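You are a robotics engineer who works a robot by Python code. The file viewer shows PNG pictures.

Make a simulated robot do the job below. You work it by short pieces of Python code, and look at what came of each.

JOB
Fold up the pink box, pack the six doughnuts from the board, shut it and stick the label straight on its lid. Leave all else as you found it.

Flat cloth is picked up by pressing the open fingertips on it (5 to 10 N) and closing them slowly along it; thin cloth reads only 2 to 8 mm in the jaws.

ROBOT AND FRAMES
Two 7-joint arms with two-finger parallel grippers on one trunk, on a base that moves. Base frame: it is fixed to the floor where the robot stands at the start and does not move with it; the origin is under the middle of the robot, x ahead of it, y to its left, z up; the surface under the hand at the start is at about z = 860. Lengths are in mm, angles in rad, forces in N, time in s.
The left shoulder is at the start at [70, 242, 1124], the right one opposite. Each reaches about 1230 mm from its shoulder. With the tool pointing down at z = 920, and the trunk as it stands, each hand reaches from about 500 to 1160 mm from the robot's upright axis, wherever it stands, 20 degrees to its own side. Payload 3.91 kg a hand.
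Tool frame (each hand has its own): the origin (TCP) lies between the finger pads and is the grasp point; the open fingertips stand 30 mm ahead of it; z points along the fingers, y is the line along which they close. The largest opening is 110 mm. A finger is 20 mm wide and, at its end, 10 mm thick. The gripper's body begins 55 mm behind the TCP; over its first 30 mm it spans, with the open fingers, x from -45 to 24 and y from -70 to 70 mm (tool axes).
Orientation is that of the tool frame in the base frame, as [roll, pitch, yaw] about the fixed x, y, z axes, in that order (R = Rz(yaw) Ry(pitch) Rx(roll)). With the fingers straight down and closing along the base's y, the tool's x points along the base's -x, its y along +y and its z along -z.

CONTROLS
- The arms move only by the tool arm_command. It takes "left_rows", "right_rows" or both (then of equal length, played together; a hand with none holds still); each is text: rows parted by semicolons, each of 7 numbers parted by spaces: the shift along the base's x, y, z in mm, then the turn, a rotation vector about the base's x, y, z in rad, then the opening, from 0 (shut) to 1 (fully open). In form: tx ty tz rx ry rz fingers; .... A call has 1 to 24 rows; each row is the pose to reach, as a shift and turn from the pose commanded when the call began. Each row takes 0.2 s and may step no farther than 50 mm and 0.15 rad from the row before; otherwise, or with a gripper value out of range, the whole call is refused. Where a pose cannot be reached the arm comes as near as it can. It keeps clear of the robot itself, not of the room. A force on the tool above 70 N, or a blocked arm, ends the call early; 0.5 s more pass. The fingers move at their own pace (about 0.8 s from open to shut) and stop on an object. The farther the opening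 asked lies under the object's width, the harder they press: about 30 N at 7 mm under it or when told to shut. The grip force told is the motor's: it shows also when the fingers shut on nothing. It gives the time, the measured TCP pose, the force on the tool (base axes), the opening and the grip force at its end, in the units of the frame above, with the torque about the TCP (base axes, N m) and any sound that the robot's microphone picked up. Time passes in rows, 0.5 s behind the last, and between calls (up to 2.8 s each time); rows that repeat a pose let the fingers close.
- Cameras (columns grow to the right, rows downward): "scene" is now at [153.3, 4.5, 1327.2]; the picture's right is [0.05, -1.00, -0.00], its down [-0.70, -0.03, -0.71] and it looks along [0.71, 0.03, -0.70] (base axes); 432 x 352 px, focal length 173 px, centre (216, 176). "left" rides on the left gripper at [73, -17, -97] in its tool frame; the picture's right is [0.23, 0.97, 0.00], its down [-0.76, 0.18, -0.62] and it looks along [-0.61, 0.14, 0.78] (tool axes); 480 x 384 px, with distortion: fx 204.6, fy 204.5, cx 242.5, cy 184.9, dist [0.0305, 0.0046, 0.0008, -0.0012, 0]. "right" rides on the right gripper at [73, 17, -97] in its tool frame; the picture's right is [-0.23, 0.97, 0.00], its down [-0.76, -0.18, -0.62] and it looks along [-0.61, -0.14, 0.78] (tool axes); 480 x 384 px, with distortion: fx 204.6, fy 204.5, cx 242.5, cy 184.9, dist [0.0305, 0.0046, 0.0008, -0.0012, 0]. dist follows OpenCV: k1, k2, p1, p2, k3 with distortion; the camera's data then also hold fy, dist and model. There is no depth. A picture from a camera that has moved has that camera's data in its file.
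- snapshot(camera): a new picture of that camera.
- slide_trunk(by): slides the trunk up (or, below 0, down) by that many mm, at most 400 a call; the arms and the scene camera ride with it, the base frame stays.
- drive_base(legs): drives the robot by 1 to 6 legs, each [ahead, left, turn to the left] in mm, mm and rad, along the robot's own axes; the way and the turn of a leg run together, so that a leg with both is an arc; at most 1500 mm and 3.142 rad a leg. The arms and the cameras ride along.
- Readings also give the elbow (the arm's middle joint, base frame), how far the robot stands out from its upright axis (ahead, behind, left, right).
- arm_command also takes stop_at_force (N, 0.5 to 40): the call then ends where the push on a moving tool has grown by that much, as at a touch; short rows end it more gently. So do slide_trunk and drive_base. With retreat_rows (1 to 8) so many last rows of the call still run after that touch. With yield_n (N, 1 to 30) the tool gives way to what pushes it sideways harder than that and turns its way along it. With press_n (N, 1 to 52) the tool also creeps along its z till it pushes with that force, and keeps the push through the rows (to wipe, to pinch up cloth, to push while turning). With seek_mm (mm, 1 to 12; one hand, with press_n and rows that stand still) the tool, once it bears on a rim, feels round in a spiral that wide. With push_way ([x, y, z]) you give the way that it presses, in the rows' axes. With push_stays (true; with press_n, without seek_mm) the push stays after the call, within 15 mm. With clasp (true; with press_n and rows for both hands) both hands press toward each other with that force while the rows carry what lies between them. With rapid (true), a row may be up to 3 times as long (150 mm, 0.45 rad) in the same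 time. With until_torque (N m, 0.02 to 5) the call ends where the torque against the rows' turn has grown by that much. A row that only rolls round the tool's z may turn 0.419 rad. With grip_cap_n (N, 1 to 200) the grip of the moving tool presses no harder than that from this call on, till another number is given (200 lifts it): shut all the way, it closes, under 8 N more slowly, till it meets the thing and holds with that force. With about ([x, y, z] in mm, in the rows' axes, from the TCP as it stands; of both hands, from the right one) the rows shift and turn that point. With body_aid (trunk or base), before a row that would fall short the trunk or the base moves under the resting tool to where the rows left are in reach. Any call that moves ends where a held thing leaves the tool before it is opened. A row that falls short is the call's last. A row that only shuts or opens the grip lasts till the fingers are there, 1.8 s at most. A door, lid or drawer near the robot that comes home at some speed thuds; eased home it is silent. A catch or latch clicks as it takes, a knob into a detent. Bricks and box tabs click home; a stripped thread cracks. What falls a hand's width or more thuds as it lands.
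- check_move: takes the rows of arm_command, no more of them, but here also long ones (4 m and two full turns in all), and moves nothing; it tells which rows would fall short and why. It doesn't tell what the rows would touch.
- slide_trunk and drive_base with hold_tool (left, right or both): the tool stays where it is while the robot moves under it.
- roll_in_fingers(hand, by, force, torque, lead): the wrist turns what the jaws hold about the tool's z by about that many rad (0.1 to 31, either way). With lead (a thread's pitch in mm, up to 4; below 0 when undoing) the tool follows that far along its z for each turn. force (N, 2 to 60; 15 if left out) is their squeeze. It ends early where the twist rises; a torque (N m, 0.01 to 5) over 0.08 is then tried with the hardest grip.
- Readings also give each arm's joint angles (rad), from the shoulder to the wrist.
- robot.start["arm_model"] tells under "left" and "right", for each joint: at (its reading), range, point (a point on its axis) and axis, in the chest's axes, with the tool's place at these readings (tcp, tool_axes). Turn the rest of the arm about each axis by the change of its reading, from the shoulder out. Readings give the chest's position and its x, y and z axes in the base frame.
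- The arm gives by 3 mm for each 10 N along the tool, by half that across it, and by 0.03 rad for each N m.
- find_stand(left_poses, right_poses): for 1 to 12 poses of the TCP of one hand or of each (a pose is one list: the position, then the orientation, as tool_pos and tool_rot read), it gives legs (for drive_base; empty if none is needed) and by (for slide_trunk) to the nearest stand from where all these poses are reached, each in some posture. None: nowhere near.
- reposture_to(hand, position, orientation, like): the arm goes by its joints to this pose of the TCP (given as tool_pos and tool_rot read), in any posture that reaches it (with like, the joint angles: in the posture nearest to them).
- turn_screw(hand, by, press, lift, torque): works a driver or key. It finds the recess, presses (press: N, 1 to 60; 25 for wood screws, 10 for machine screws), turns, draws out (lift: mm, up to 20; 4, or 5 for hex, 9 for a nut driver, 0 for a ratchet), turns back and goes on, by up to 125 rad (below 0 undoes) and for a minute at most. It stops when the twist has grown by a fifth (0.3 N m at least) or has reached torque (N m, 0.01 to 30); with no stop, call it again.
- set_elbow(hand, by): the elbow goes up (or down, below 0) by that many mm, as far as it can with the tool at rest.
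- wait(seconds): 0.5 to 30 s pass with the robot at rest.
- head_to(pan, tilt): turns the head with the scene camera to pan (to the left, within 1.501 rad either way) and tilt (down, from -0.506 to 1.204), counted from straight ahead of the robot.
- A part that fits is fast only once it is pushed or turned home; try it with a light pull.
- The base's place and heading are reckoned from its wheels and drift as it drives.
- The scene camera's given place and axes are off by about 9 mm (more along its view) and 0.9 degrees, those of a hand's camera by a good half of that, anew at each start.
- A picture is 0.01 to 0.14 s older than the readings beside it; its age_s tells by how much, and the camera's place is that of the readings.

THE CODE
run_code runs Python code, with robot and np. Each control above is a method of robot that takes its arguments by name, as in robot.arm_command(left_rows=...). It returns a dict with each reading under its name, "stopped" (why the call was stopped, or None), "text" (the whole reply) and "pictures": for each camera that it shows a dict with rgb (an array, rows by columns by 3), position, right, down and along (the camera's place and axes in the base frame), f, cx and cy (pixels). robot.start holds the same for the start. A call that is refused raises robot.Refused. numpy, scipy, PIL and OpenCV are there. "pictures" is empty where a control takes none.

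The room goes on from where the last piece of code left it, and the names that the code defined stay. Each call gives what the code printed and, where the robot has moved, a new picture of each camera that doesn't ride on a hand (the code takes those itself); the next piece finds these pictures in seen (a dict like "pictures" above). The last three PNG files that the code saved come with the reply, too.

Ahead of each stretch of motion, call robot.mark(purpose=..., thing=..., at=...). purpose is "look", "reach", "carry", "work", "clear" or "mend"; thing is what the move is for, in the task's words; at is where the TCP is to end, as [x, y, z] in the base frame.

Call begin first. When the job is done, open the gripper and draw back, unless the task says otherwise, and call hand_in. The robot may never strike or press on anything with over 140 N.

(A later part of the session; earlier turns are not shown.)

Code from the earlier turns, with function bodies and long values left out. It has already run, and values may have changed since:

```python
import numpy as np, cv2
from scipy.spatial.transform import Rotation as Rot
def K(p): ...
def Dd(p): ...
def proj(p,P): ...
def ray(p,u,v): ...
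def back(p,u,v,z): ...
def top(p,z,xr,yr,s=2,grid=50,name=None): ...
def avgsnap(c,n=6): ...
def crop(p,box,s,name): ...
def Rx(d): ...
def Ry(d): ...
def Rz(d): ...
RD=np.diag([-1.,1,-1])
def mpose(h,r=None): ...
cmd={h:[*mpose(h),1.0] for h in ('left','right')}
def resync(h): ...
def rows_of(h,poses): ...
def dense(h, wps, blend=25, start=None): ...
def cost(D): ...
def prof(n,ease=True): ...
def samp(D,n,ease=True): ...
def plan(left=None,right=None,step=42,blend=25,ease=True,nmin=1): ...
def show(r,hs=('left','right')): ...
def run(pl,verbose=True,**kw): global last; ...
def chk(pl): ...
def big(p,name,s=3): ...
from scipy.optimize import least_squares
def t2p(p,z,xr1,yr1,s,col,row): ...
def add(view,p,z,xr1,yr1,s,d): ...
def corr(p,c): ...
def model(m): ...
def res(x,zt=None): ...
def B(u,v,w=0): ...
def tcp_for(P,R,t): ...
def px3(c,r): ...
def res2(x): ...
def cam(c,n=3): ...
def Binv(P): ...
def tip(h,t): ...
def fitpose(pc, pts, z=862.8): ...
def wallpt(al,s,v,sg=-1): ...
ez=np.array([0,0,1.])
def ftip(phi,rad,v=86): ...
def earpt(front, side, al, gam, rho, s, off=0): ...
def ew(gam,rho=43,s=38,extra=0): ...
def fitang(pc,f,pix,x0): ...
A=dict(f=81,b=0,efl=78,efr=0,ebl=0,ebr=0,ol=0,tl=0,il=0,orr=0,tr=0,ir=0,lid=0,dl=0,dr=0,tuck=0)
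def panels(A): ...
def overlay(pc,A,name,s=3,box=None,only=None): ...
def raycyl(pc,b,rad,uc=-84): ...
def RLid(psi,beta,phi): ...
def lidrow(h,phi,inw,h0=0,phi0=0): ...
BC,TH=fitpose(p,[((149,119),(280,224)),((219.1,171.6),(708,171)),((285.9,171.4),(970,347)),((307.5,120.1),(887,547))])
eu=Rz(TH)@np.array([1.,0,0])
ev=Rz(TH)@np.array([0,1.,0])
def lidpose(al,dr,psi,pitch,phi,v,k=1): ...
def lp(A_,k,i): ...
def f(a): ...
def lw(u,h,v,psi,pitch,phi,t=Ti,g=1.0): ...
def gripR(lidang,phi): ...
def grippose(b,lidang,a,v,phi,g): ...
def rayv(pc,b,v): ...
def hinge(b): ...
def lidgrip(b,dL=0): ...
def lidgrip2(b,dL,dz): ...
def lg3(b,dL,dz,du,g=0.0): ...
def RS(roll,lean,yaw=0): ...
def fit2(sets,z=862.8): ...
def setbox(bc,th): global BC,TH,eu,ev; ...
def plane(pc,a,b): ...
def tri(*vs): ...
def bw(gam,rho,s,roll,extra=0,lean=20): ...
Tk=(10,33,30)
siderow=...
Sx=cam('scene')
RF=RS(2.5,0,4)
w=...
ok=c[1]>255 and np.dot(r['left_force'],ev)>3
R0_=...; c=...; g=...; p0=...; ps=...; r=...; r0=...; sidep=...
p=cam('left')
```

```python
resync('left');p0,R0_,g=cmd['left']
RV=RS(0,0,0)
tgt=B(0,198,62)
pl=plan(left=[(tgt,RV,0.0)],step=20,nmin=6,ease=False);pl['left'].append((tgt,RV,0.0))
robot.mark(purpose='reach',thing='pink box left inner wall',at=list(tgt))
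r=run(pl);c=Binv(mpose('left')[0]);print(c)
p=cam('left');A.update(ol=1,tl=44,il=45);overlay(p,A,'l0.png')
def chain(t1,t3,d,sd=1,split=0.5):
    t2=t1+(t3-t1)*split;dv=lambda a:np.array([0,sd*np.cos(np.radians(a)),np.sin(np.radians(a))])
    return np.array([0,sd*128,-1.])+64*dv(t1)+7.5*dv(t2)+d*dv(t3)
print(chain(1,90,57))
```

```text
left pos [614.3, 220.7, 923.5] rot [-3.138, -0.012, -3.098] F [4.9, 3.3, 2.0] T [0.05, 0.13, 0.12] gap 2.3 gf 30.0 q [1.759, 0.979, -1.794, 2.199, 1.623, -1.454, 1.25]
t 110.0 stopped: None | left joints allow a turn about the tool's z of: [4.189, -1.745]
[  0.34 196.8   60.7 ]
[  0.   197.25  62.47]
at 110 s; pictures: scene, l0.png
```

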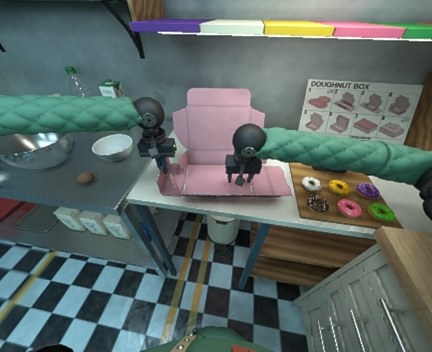

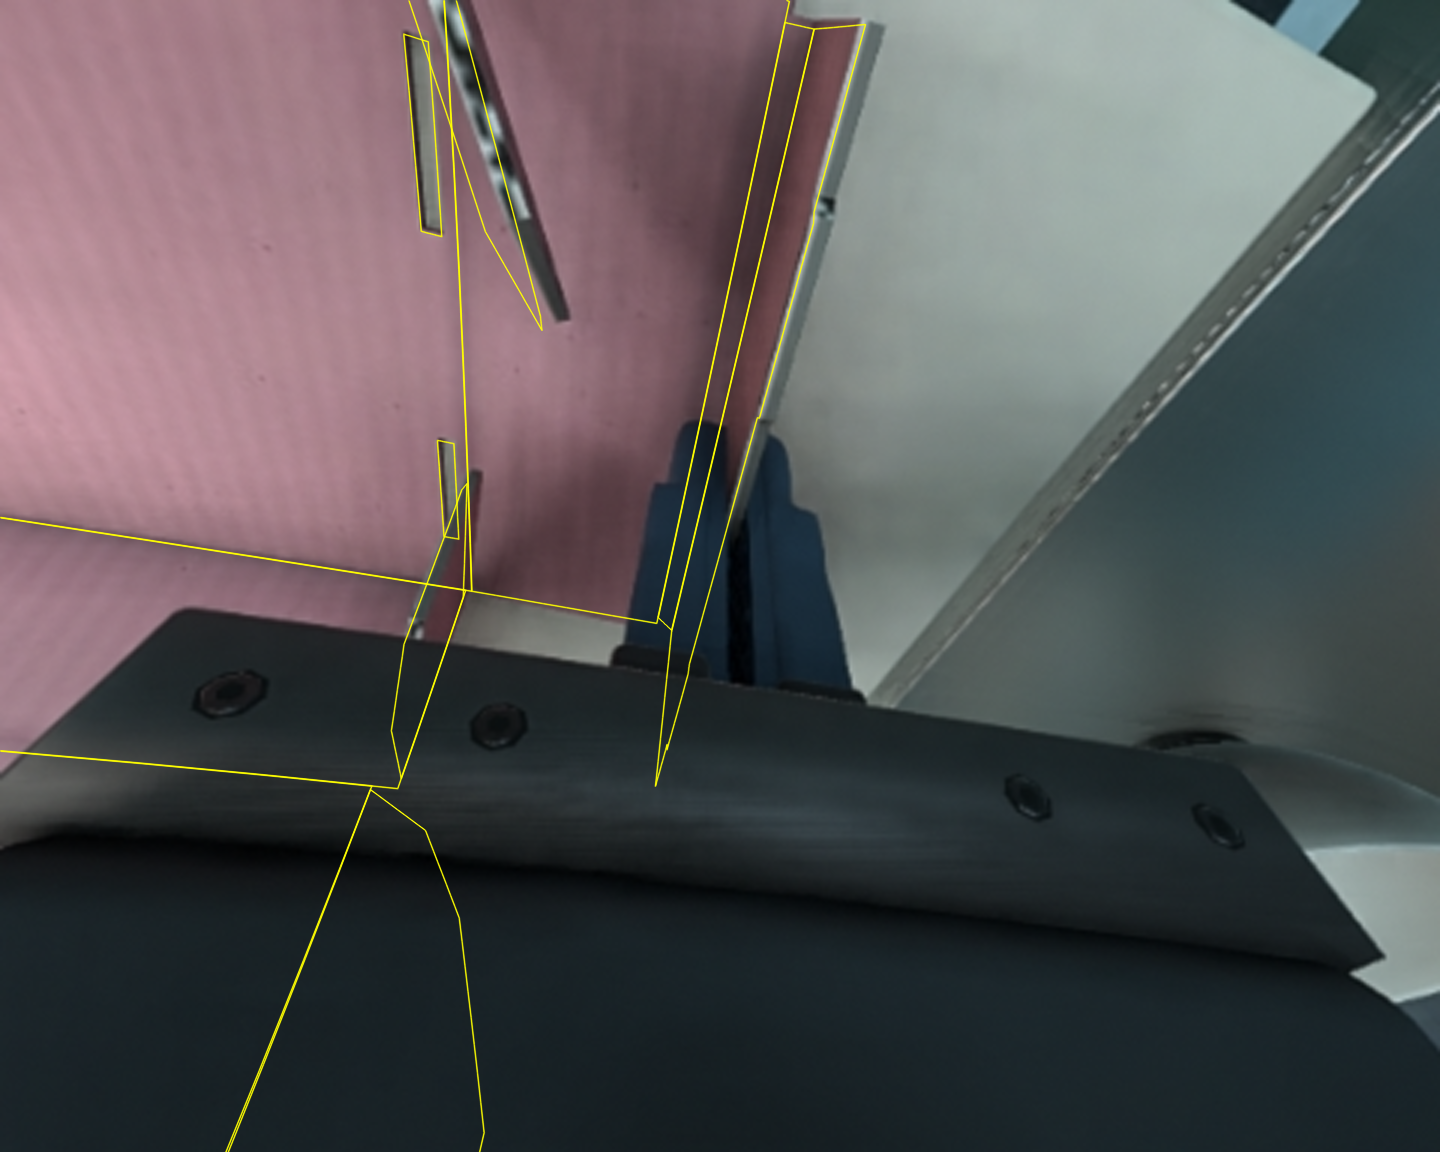

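```python
resync('left');p0,R0_,g=cmd['left'];off=Binv(p0)-chain(1,90,55.3);print(off)
def drawp(t1,t3,dd=0,g=0.0):
    return (B(*(chain(t1,t3,55.3-dd)+off)),Rot.from_rotvec(np.radians(t3-90)*eu).as_matrix()@R0_,g)
ps=[drawp(*a) for a in [(5,90),(13,91),(24,93),(36,96,.3),(48,99,.6),(60,102,1),(71,105,1.3),(80,108,1.5),(87,110,1.5),(90,110,1.5)]]
print(ps[-1][1][:,2]);pl={'left':ps};chk(pl)
robot.mark(purpose='work',thing='pink box left side wall (fold up)',at=list(ps[-1][0]))
r=run(pl);print(Binv(mpose('left')[0]),r['left_elbow'],r['right_force'])
p=cam('left');A.update(ol=90,tl=10,il=10,efl=90,ebl=90);overlay(p,A,'l.png');Sx=cam('scene');overlay(Sx,A,'s.png',6,(100,60,320,215))
```

```text
[ 0.34 -0.44 -0.07]
[-0.03  0.34 -0.94]
10 rows: every row is in reach
left pos [619.1, 131.6, 983.4] rot [2.791, -0.009, -3.093] F [2.7, 2.2, 0.1] T [0.16, 0.42, 0.29] gap 2.2 gf 30.1 q [1.883, 0.663, -1.827, 2.121, 1.714, -1.742, 1.457]
t 112.3 stopped: None | left joints allow a turn about the tool's z of: [4.363, -1.571]
[  1.24 107.58 120.6 ] [497.6, 546.1, 1249.9] [0.1, -0.1, 40.5]
at 112 s; pictures: scene, l.png, s.png
```

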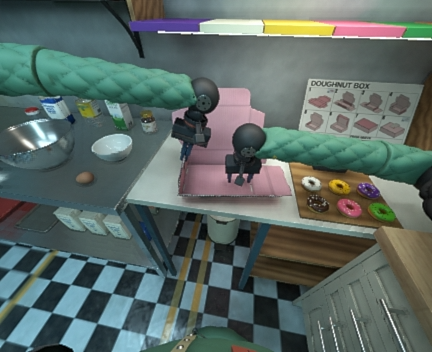

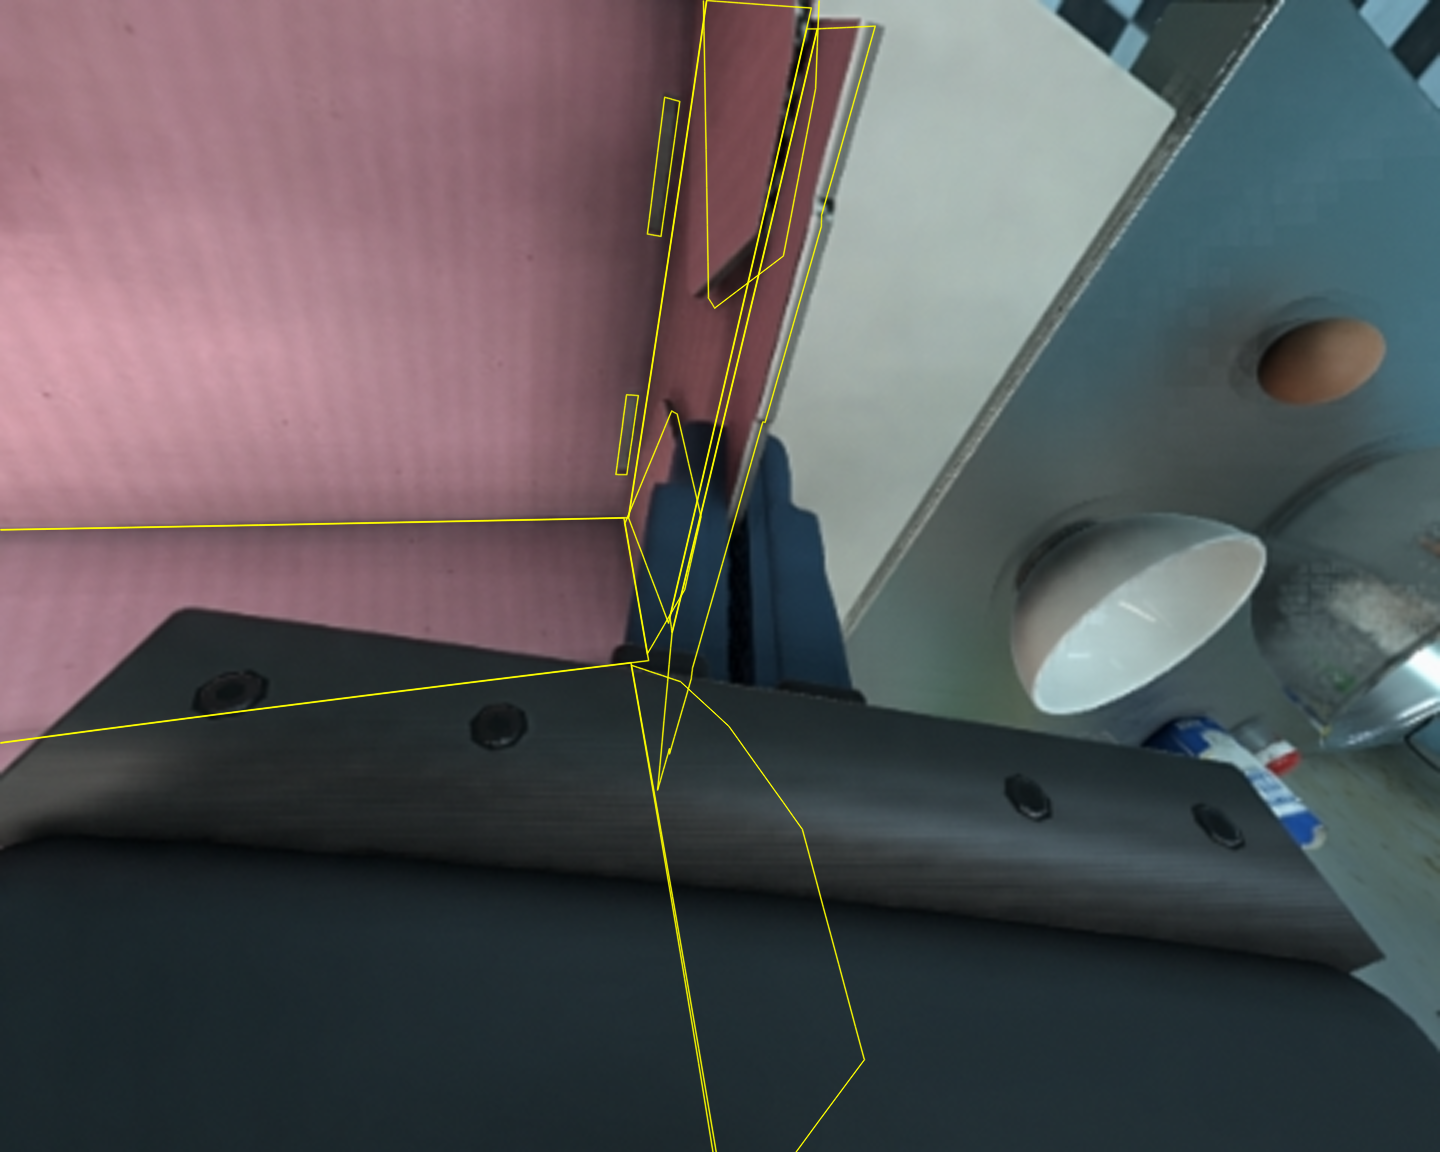

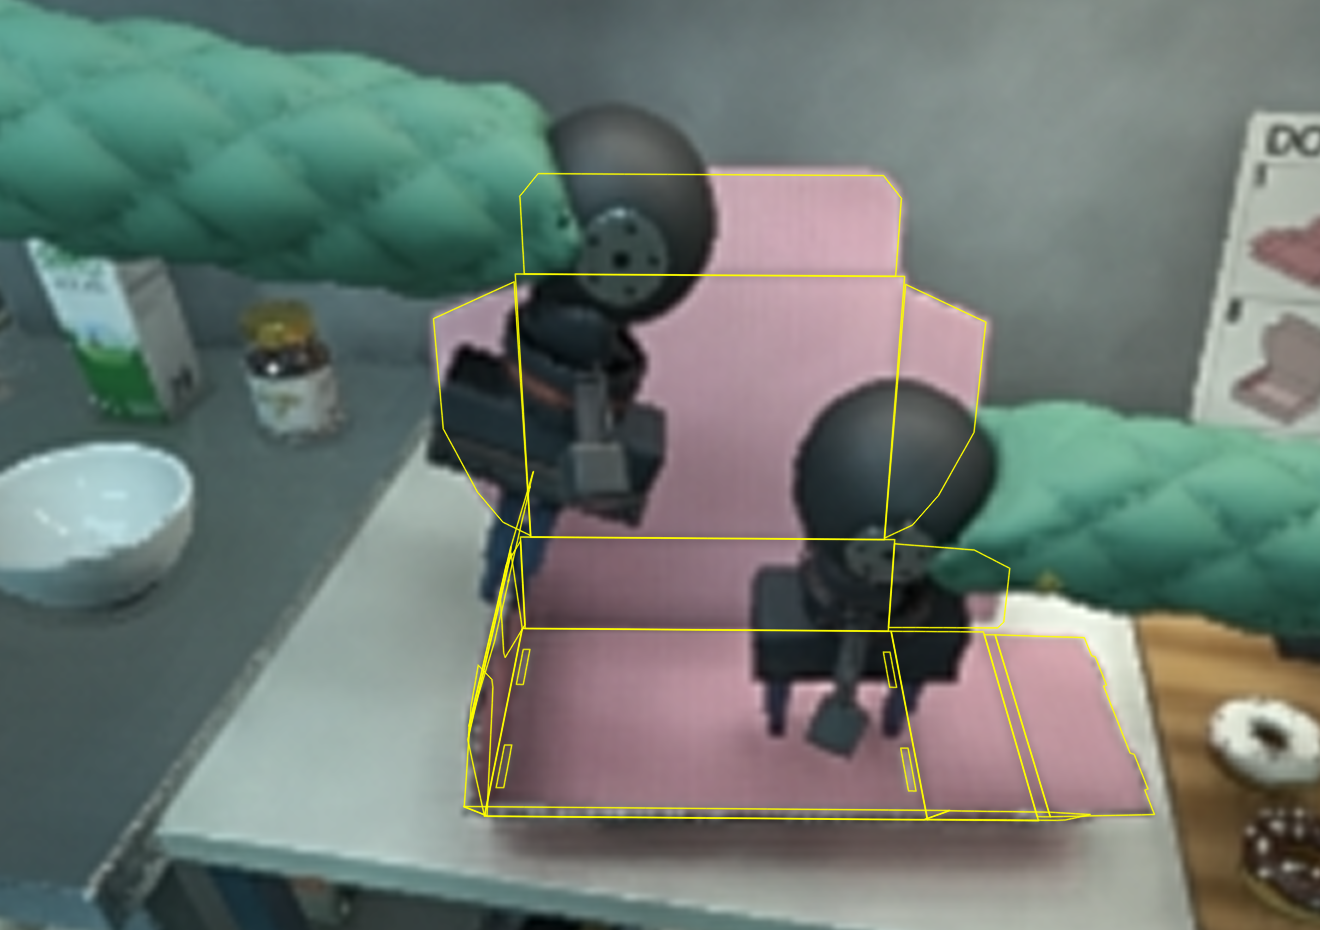

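```python
resync('left');p0,R0_,g=cmd['left']
G4=0.44;Ti2=(0,-34,30)   # outer face of the inner fingertip at this opening
RV=RS(0,0,0)
w=[(p0-R0_[:,2]*14+ev*4,RS(-16,0),0.35),(B(0,125,168),RS(-8,0),G4),(B(0,175,174),RV,G4),(tcp_for(B(0,196,138),RV,Ti2),RV,G4)]
pl=plan(left=w,step=26,blend=12);pl['left']=[(p0,R0_,0.2)]+pl['left'];chk(pl)
robot.mark(purpose='reach',thing='pink box left inner wall',at=list(w[-1][0]))
r=run(pl);print(Binv(tip('left',Ti2)),r['left_elbow'])
p=cam('left');A.update(ol=55,tl=15,il=15,efl=80,ebl=85);overlay(p,A,'l.png');Sx=cam('scene');overlay(Sx,A,'s.png',6,(100,60,320,215))
```

```text
10 rows: every row is in reach
left pos [610.9, 253.2, 1030.9] rot [-3.133, 0.013, -3.104] F [0.0, 0.1, 0.1] T [-0.03, 0.02, 0.0] gap 48.4 gf 0.0 q [1.874, 1.045, -1.698, 2.194, 1.758, -1.58, 1.18]
t 115.2 stopped: None | left joints allow a turn about the tool's z of: [4.189, -1.745]
[ -1.46 195.16 138.4 ] [359.7, 690.0, 1208.9]
at 115 s; pictures: scene, l.png, s.png
```

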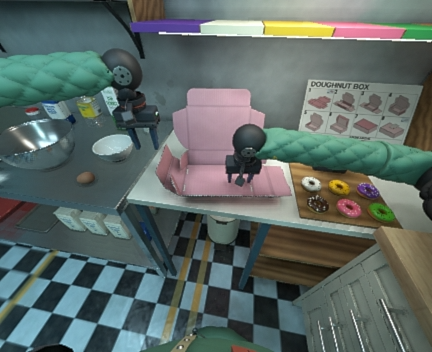

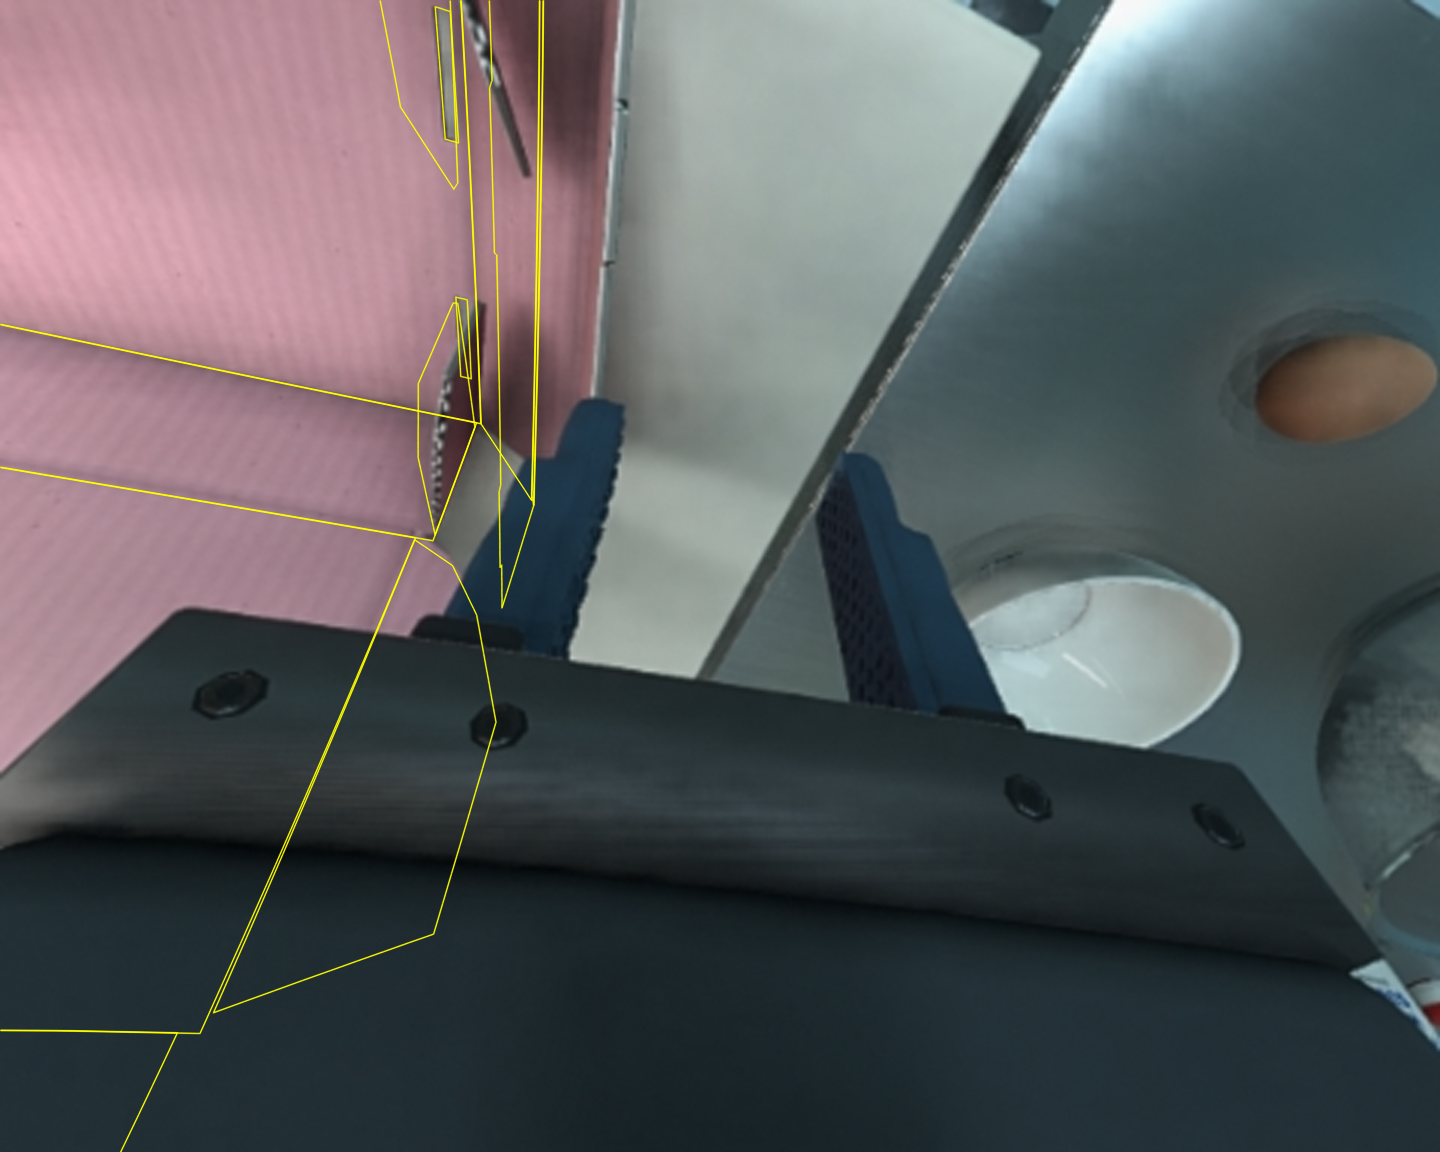

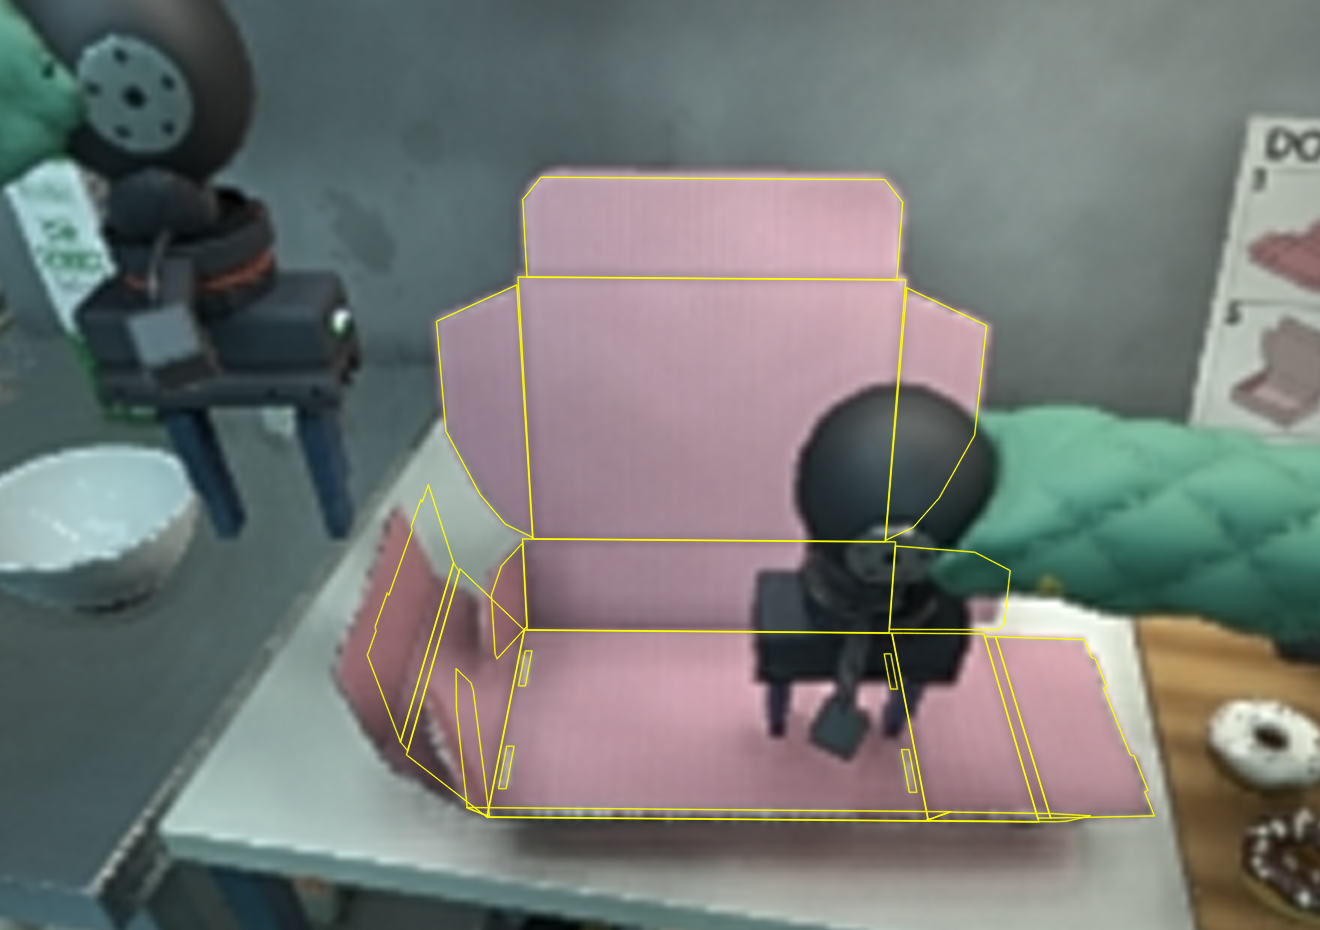

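```python
def f(a):
    P=panels(dict(A,ol=a[0],tl=(a[1]-a[0])/2,il=(a[1]-a[0])/2));return P['il']
def rs(a):
    q=f(a);o=list((proj(Sx,[B(*q[2]),B(*q[11])])-np.array([px3(499,436),px3(466.5,516)])).ravel())
    uv=proj(p,[B(*q[11]),B(*q[6])]);d=uv[1]-uv[0];d/=np.linalg.norm(d)
    for b in ((621,0),(595,398)): e=px3(*b)-uv[0];o.append(e[0]*d[1]-e[1]*d[0])
    return o
s=least_squares(rs,[37,70]);print(s.x,s.fun,f(s.x)[2])
resync('left')
Tr=(0,-30,26)  # centre of the rounding of the inner fingertip
def rollw(t1,t3,d,sd=1,R=None,T_=None,g=None):
    q=chain(t1,t3,d,sd);n=np.array([0,sd*np.sin(np.radians(t3)),-np.cos(np.radians(t3))])
    R=RV if R is None else R
    return (tcp_for(B(*(q+5*n)),R,T_ or Tr),R,g or G4)
w=[(tcp_for(B(0,214,122),RV,Ti2),RV,G4),(tcp_for(B(0,216,72),RV,Ti2),RV,G4),(tcp_for(B(0,196,68),RV,Ti2),RV,G4)]+[rollw(a,b,27) for a,b in [(40,103),(55,120),(70,138),(82,155),(90,168),(91,178)]]
for q in w: print(Binv(q[0]+q[1]@np.array(Ti2)))
pl=plan(left=w,step=17,blend=6);chk(pl)
robot.mark(purpose='work',thing='pink box left inner wall (roll over)',at=list(w[-1][0]))
r=run(pl);print(Binv(tip('left',Ti2)),r['left_elbow'])
p=cam('left');A.update(ol=90,tl=45,il=43,efl=92,ebl=92,f=78,b=78);overlay(p,A,'l.png');Sx=cam('scene');overlay(Sx,A,'s.png',6,(100,60,320,215))
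```

```text
[35.88 81.33] [ 0.23 -1.05  0.11  0.87 -0.89  1.22] [ 78.7  192.96 104.21]
[ -0. 214. 122.]
[ -0. 216.  72.]
[  0. 196.  68.]
[ -0.   174.2   70.68]
[  0.   151.87  80.8 ]
[  0.   127.36  84.2 ]
[ -0.   106.97  80.91]
[-0.   93.91 75.33]
[ 0.   90.82 70.28]
14 rows: every row is in reach
left pos [616.0, 150.3, 966.4] rot [-3.138, 0.0, -3.091] F [0.5, 2.7, 5.2] T [-0.14, 0.04, 0.05] gap 48.1 gf 0.1 q [1.78, 0.845, -1.731, 2.178, 1.677, -1.485, 1.368]
t 118.4 stopped: None | left joints allow a turn about the tool's z of: [4.363, -1.571]
[-0.81 92.29 73.72] [451.3, 620.8, 1197.2]
at 119 s; pictures: scene, l.png, s.png
```

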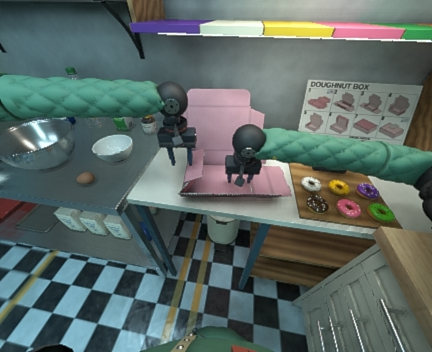

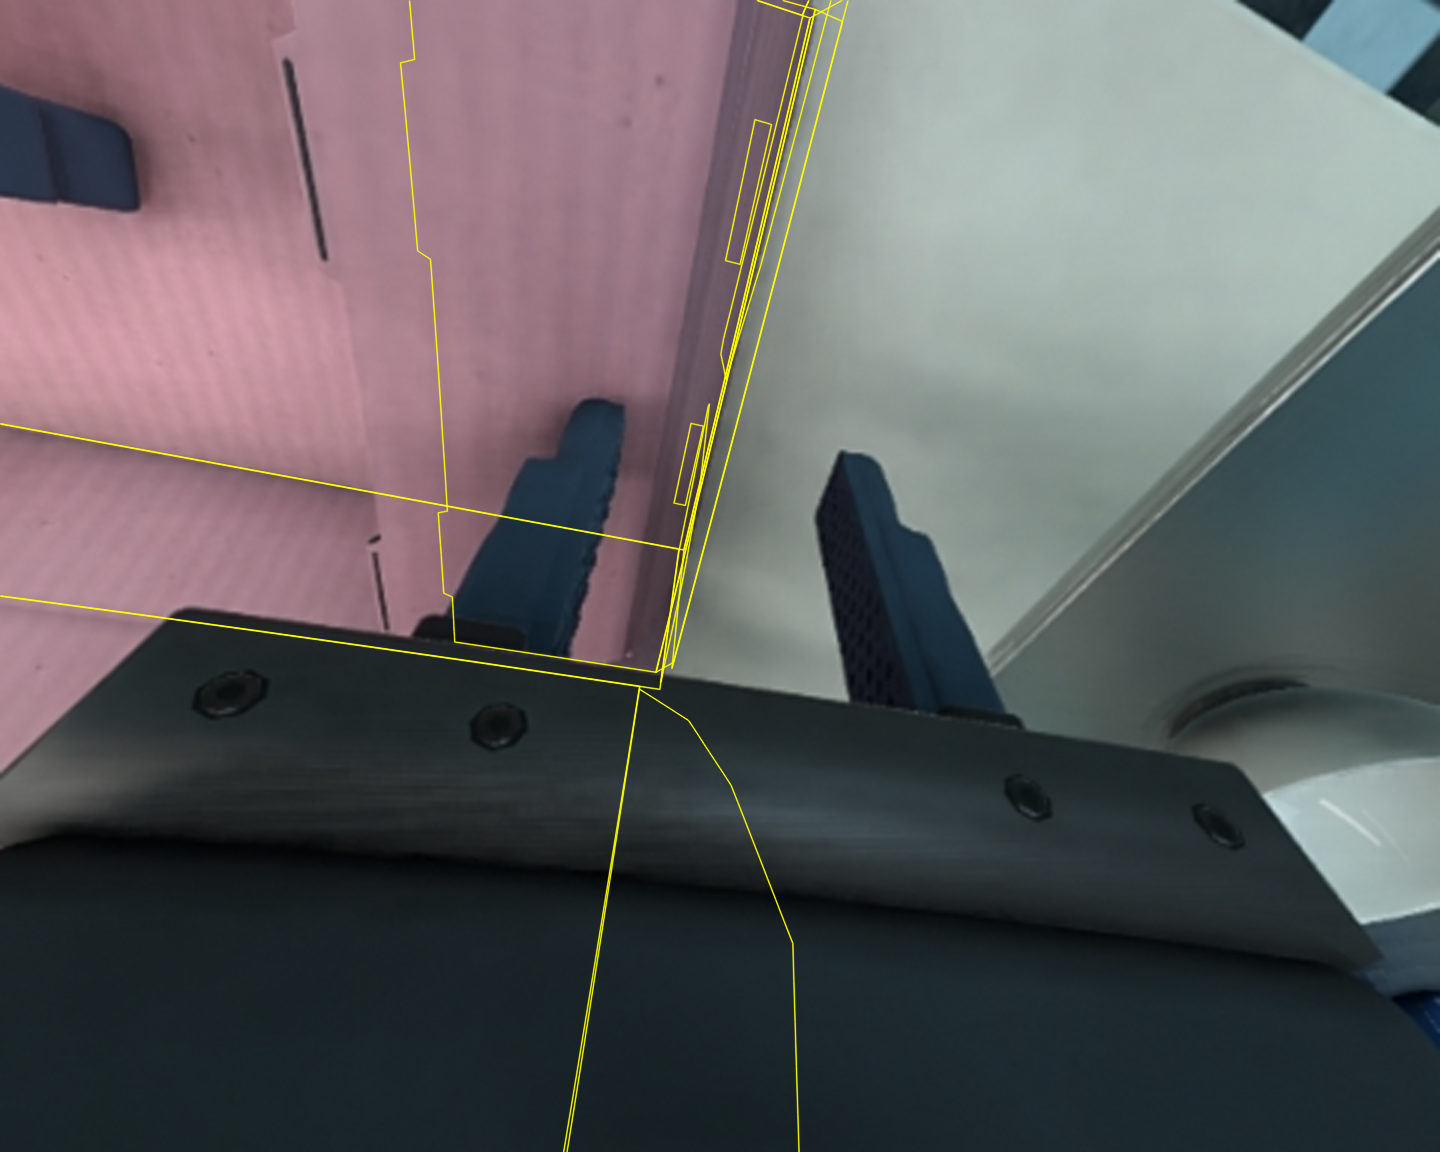

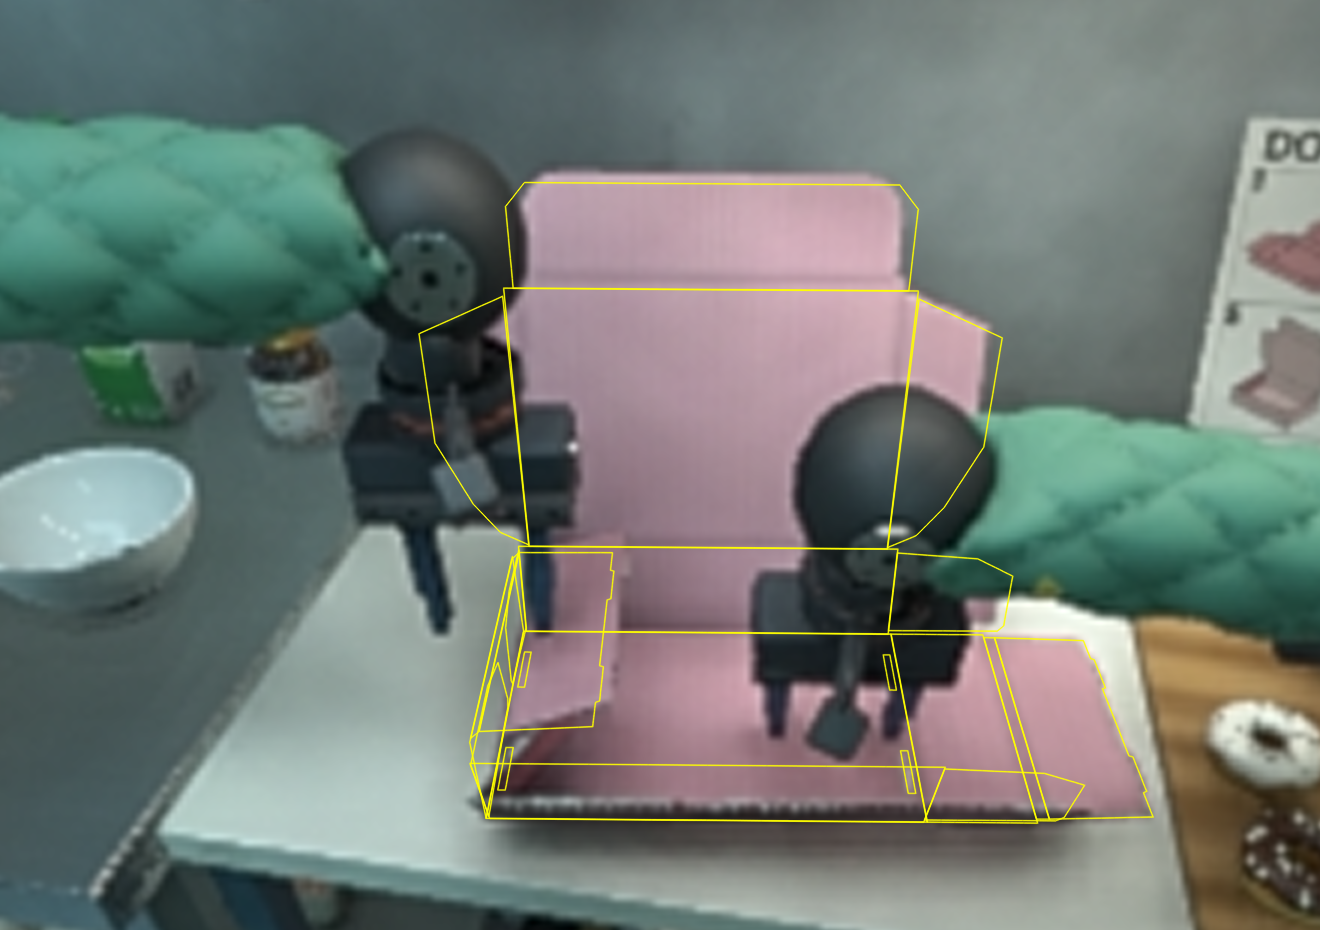

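```python
Sx=cam('scene',10);A.update(ol=98,tl=35,il=34,efl=122,ebl=105,f=60,b=68,lid=2)
overlay(Sx,A,'s.png',14,(165,135,235,205));crop(Sx,(165,135,235,205),14,'c1.png');overlay(p,A,'l.png')
```

```text
at 119 s; pictures: s.png, c1.png, l.png
```

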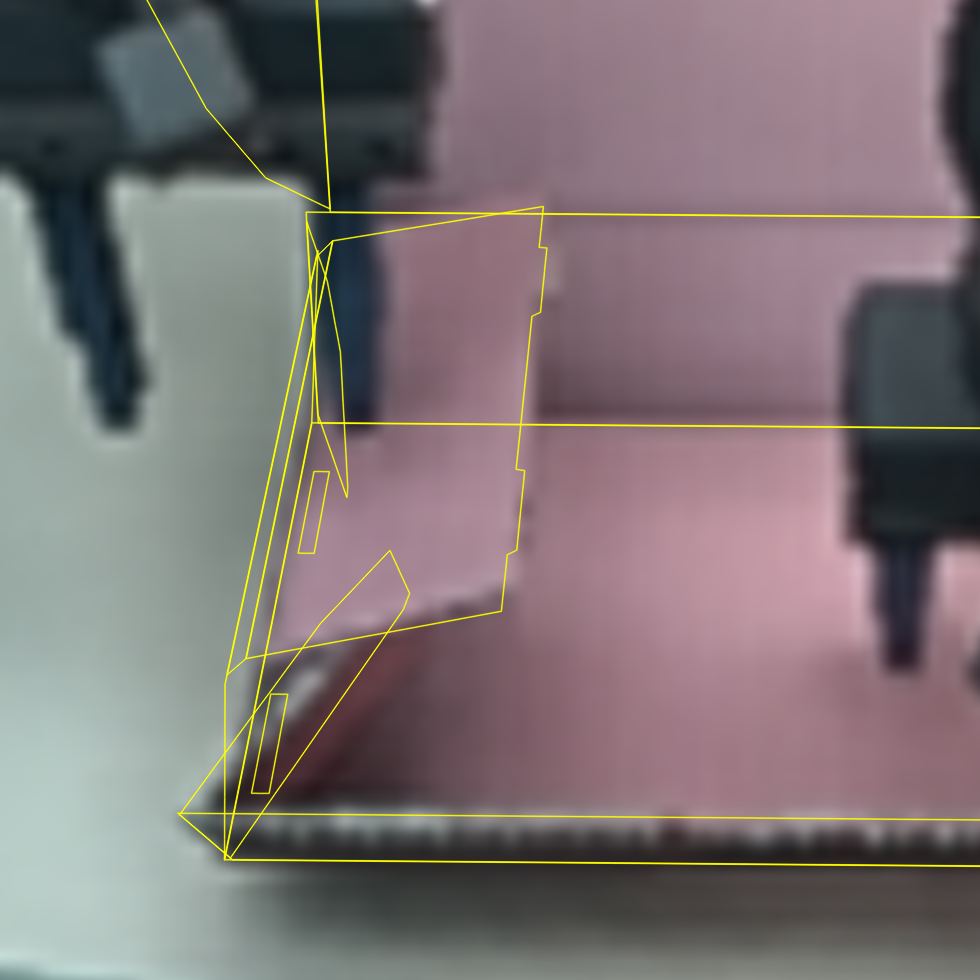

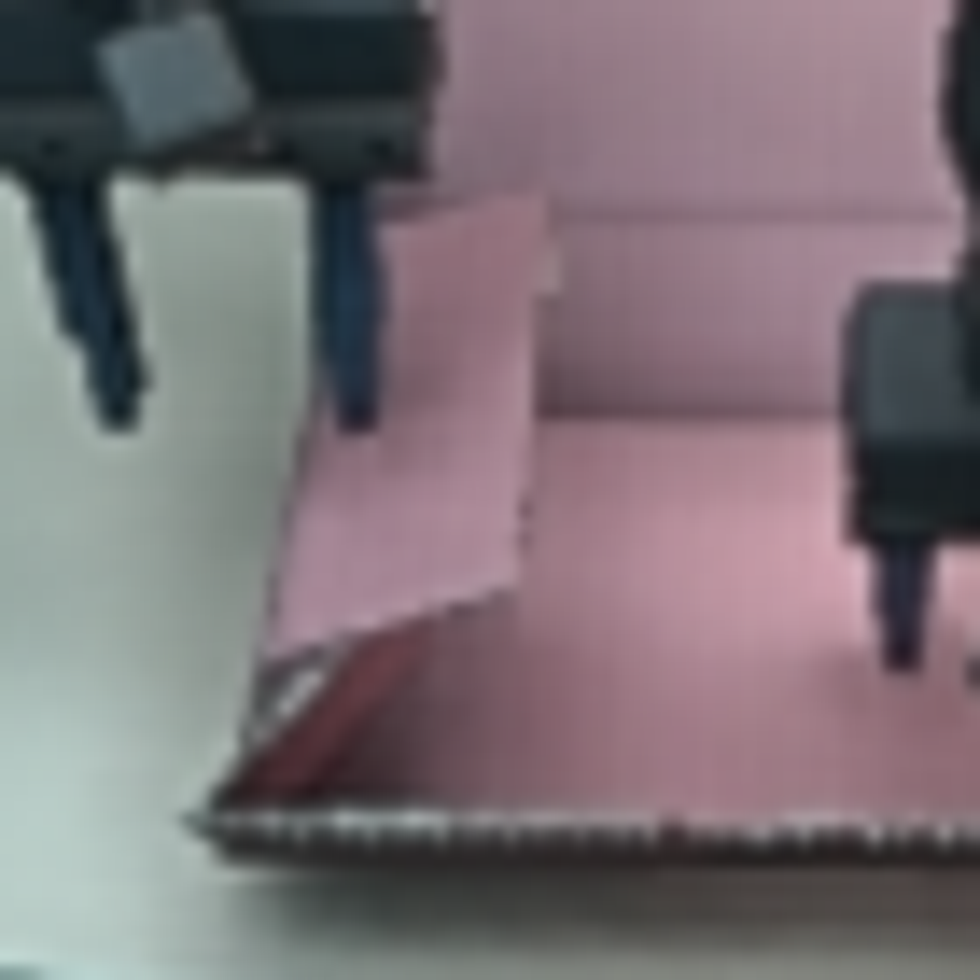

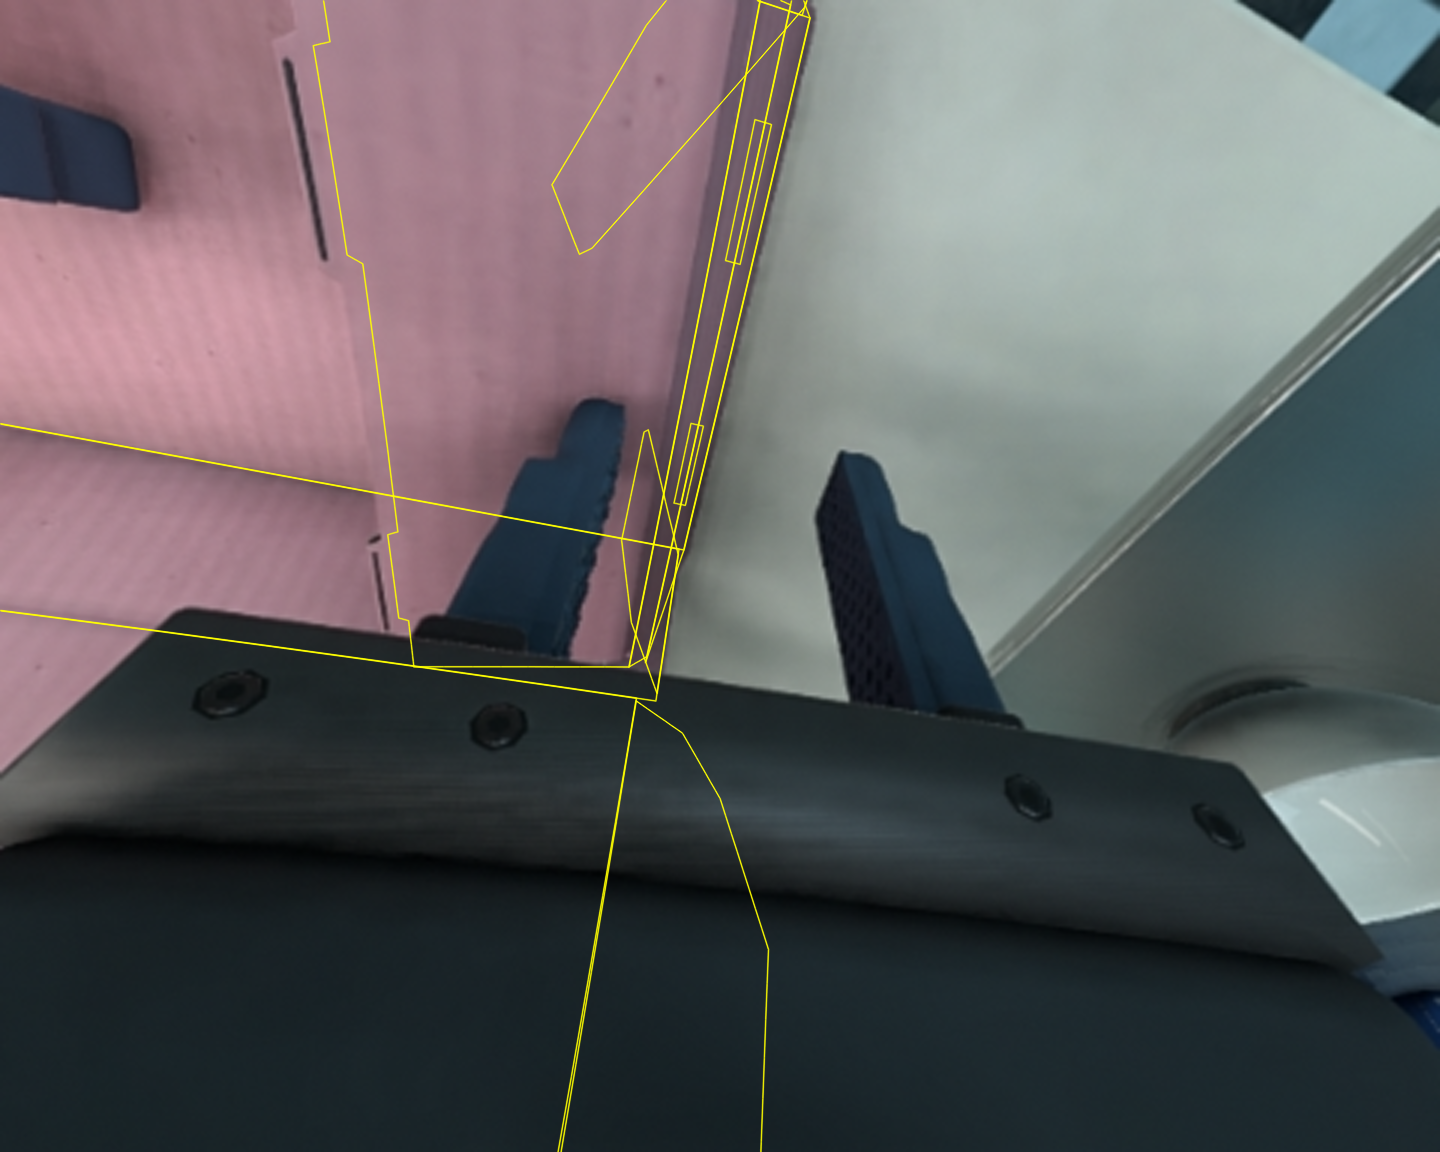

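```python
resync('left');resync('right')
pL,RLc,gL=cmd['left'];pR,RRc,gR=cmd['right']
robot.mark(purpose='reach',thing='pink box front wall',at=list(B(-110,-60,36)))
r=run({'left':[(pL+ev*d,RLc,gL) for d in (2,4,4)],'right':[(pR+ez*d,RRc,gR) for d in (8,26,48)]})
resync('right');print(Binv(tip('right',(0,0,30))))
RP=Rz(TH-90)@RD
w=[(B(-60,-66,112),Rz(TH-35)@Ry(-8)@RD,0.55),(B(-110,-60,105),RP,0.55),(B(-110,-60,36),RP,0.55)]
pl=plan(right=w,step=40,blend=14);chk(pl)
r=run(pl);print(Binv(tip('right',(0,30,30))),r['left_force'],r['right_elbow'])
Rr=cam('right');overlay(Rr,A,'r.png');p=cam('left');overlay(p,A,'l.png')
```

```text
left pos [618.2, 152.6, 966.9] rot [-3.137, 0.001, -3.091] F [2.0, 0.5, 6.1] T [-0.16, -0.05, 0.09] gap 48.1 gf 0.0 q [1.803, 0.852, -1.747, 2.185, 1.686, -1.477, 1.363]
right pos [608.0, -56.3, 925.8] rot [-3.14, 0.261, -3.103] F [-0.5, 0.3, -0.4] T [0.01, 0.04, -0.03] gap 60.4 gf 0.0 q [1.396, 0.679, -1.395, 2.258, -1.906, 1.693, -1.651]
t 120.1 stopped: None | left joints allow a turn about the tool's z of: [4.363, -1.571] / right joints allow a turn about the tool's z of: [4.712, -1.396]
[-10.32 -79.74  34.02]
17 rows: every row is in reach
right pos [515.4, -38.8, 900.0] rot [3.141, -0.001, 1.616] F [0.7, -0.2, -0.4] T [0.01, -0.01, 0.02] gap 60.4 gf 0.0 q [1.408, 0.648, -1.461, 2.33, -1.665, 1.667, 0.056]
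t 124.0 stopped: None | right joints allow a turn about the tool's z of: [2.967, -2.967]
[-79.79 -58.05   7.22] [1.1, -0.3, 6.2] [521.0, -538.7, 1051.8]
at 124 s; pictures: scene, r.png, l.png
```

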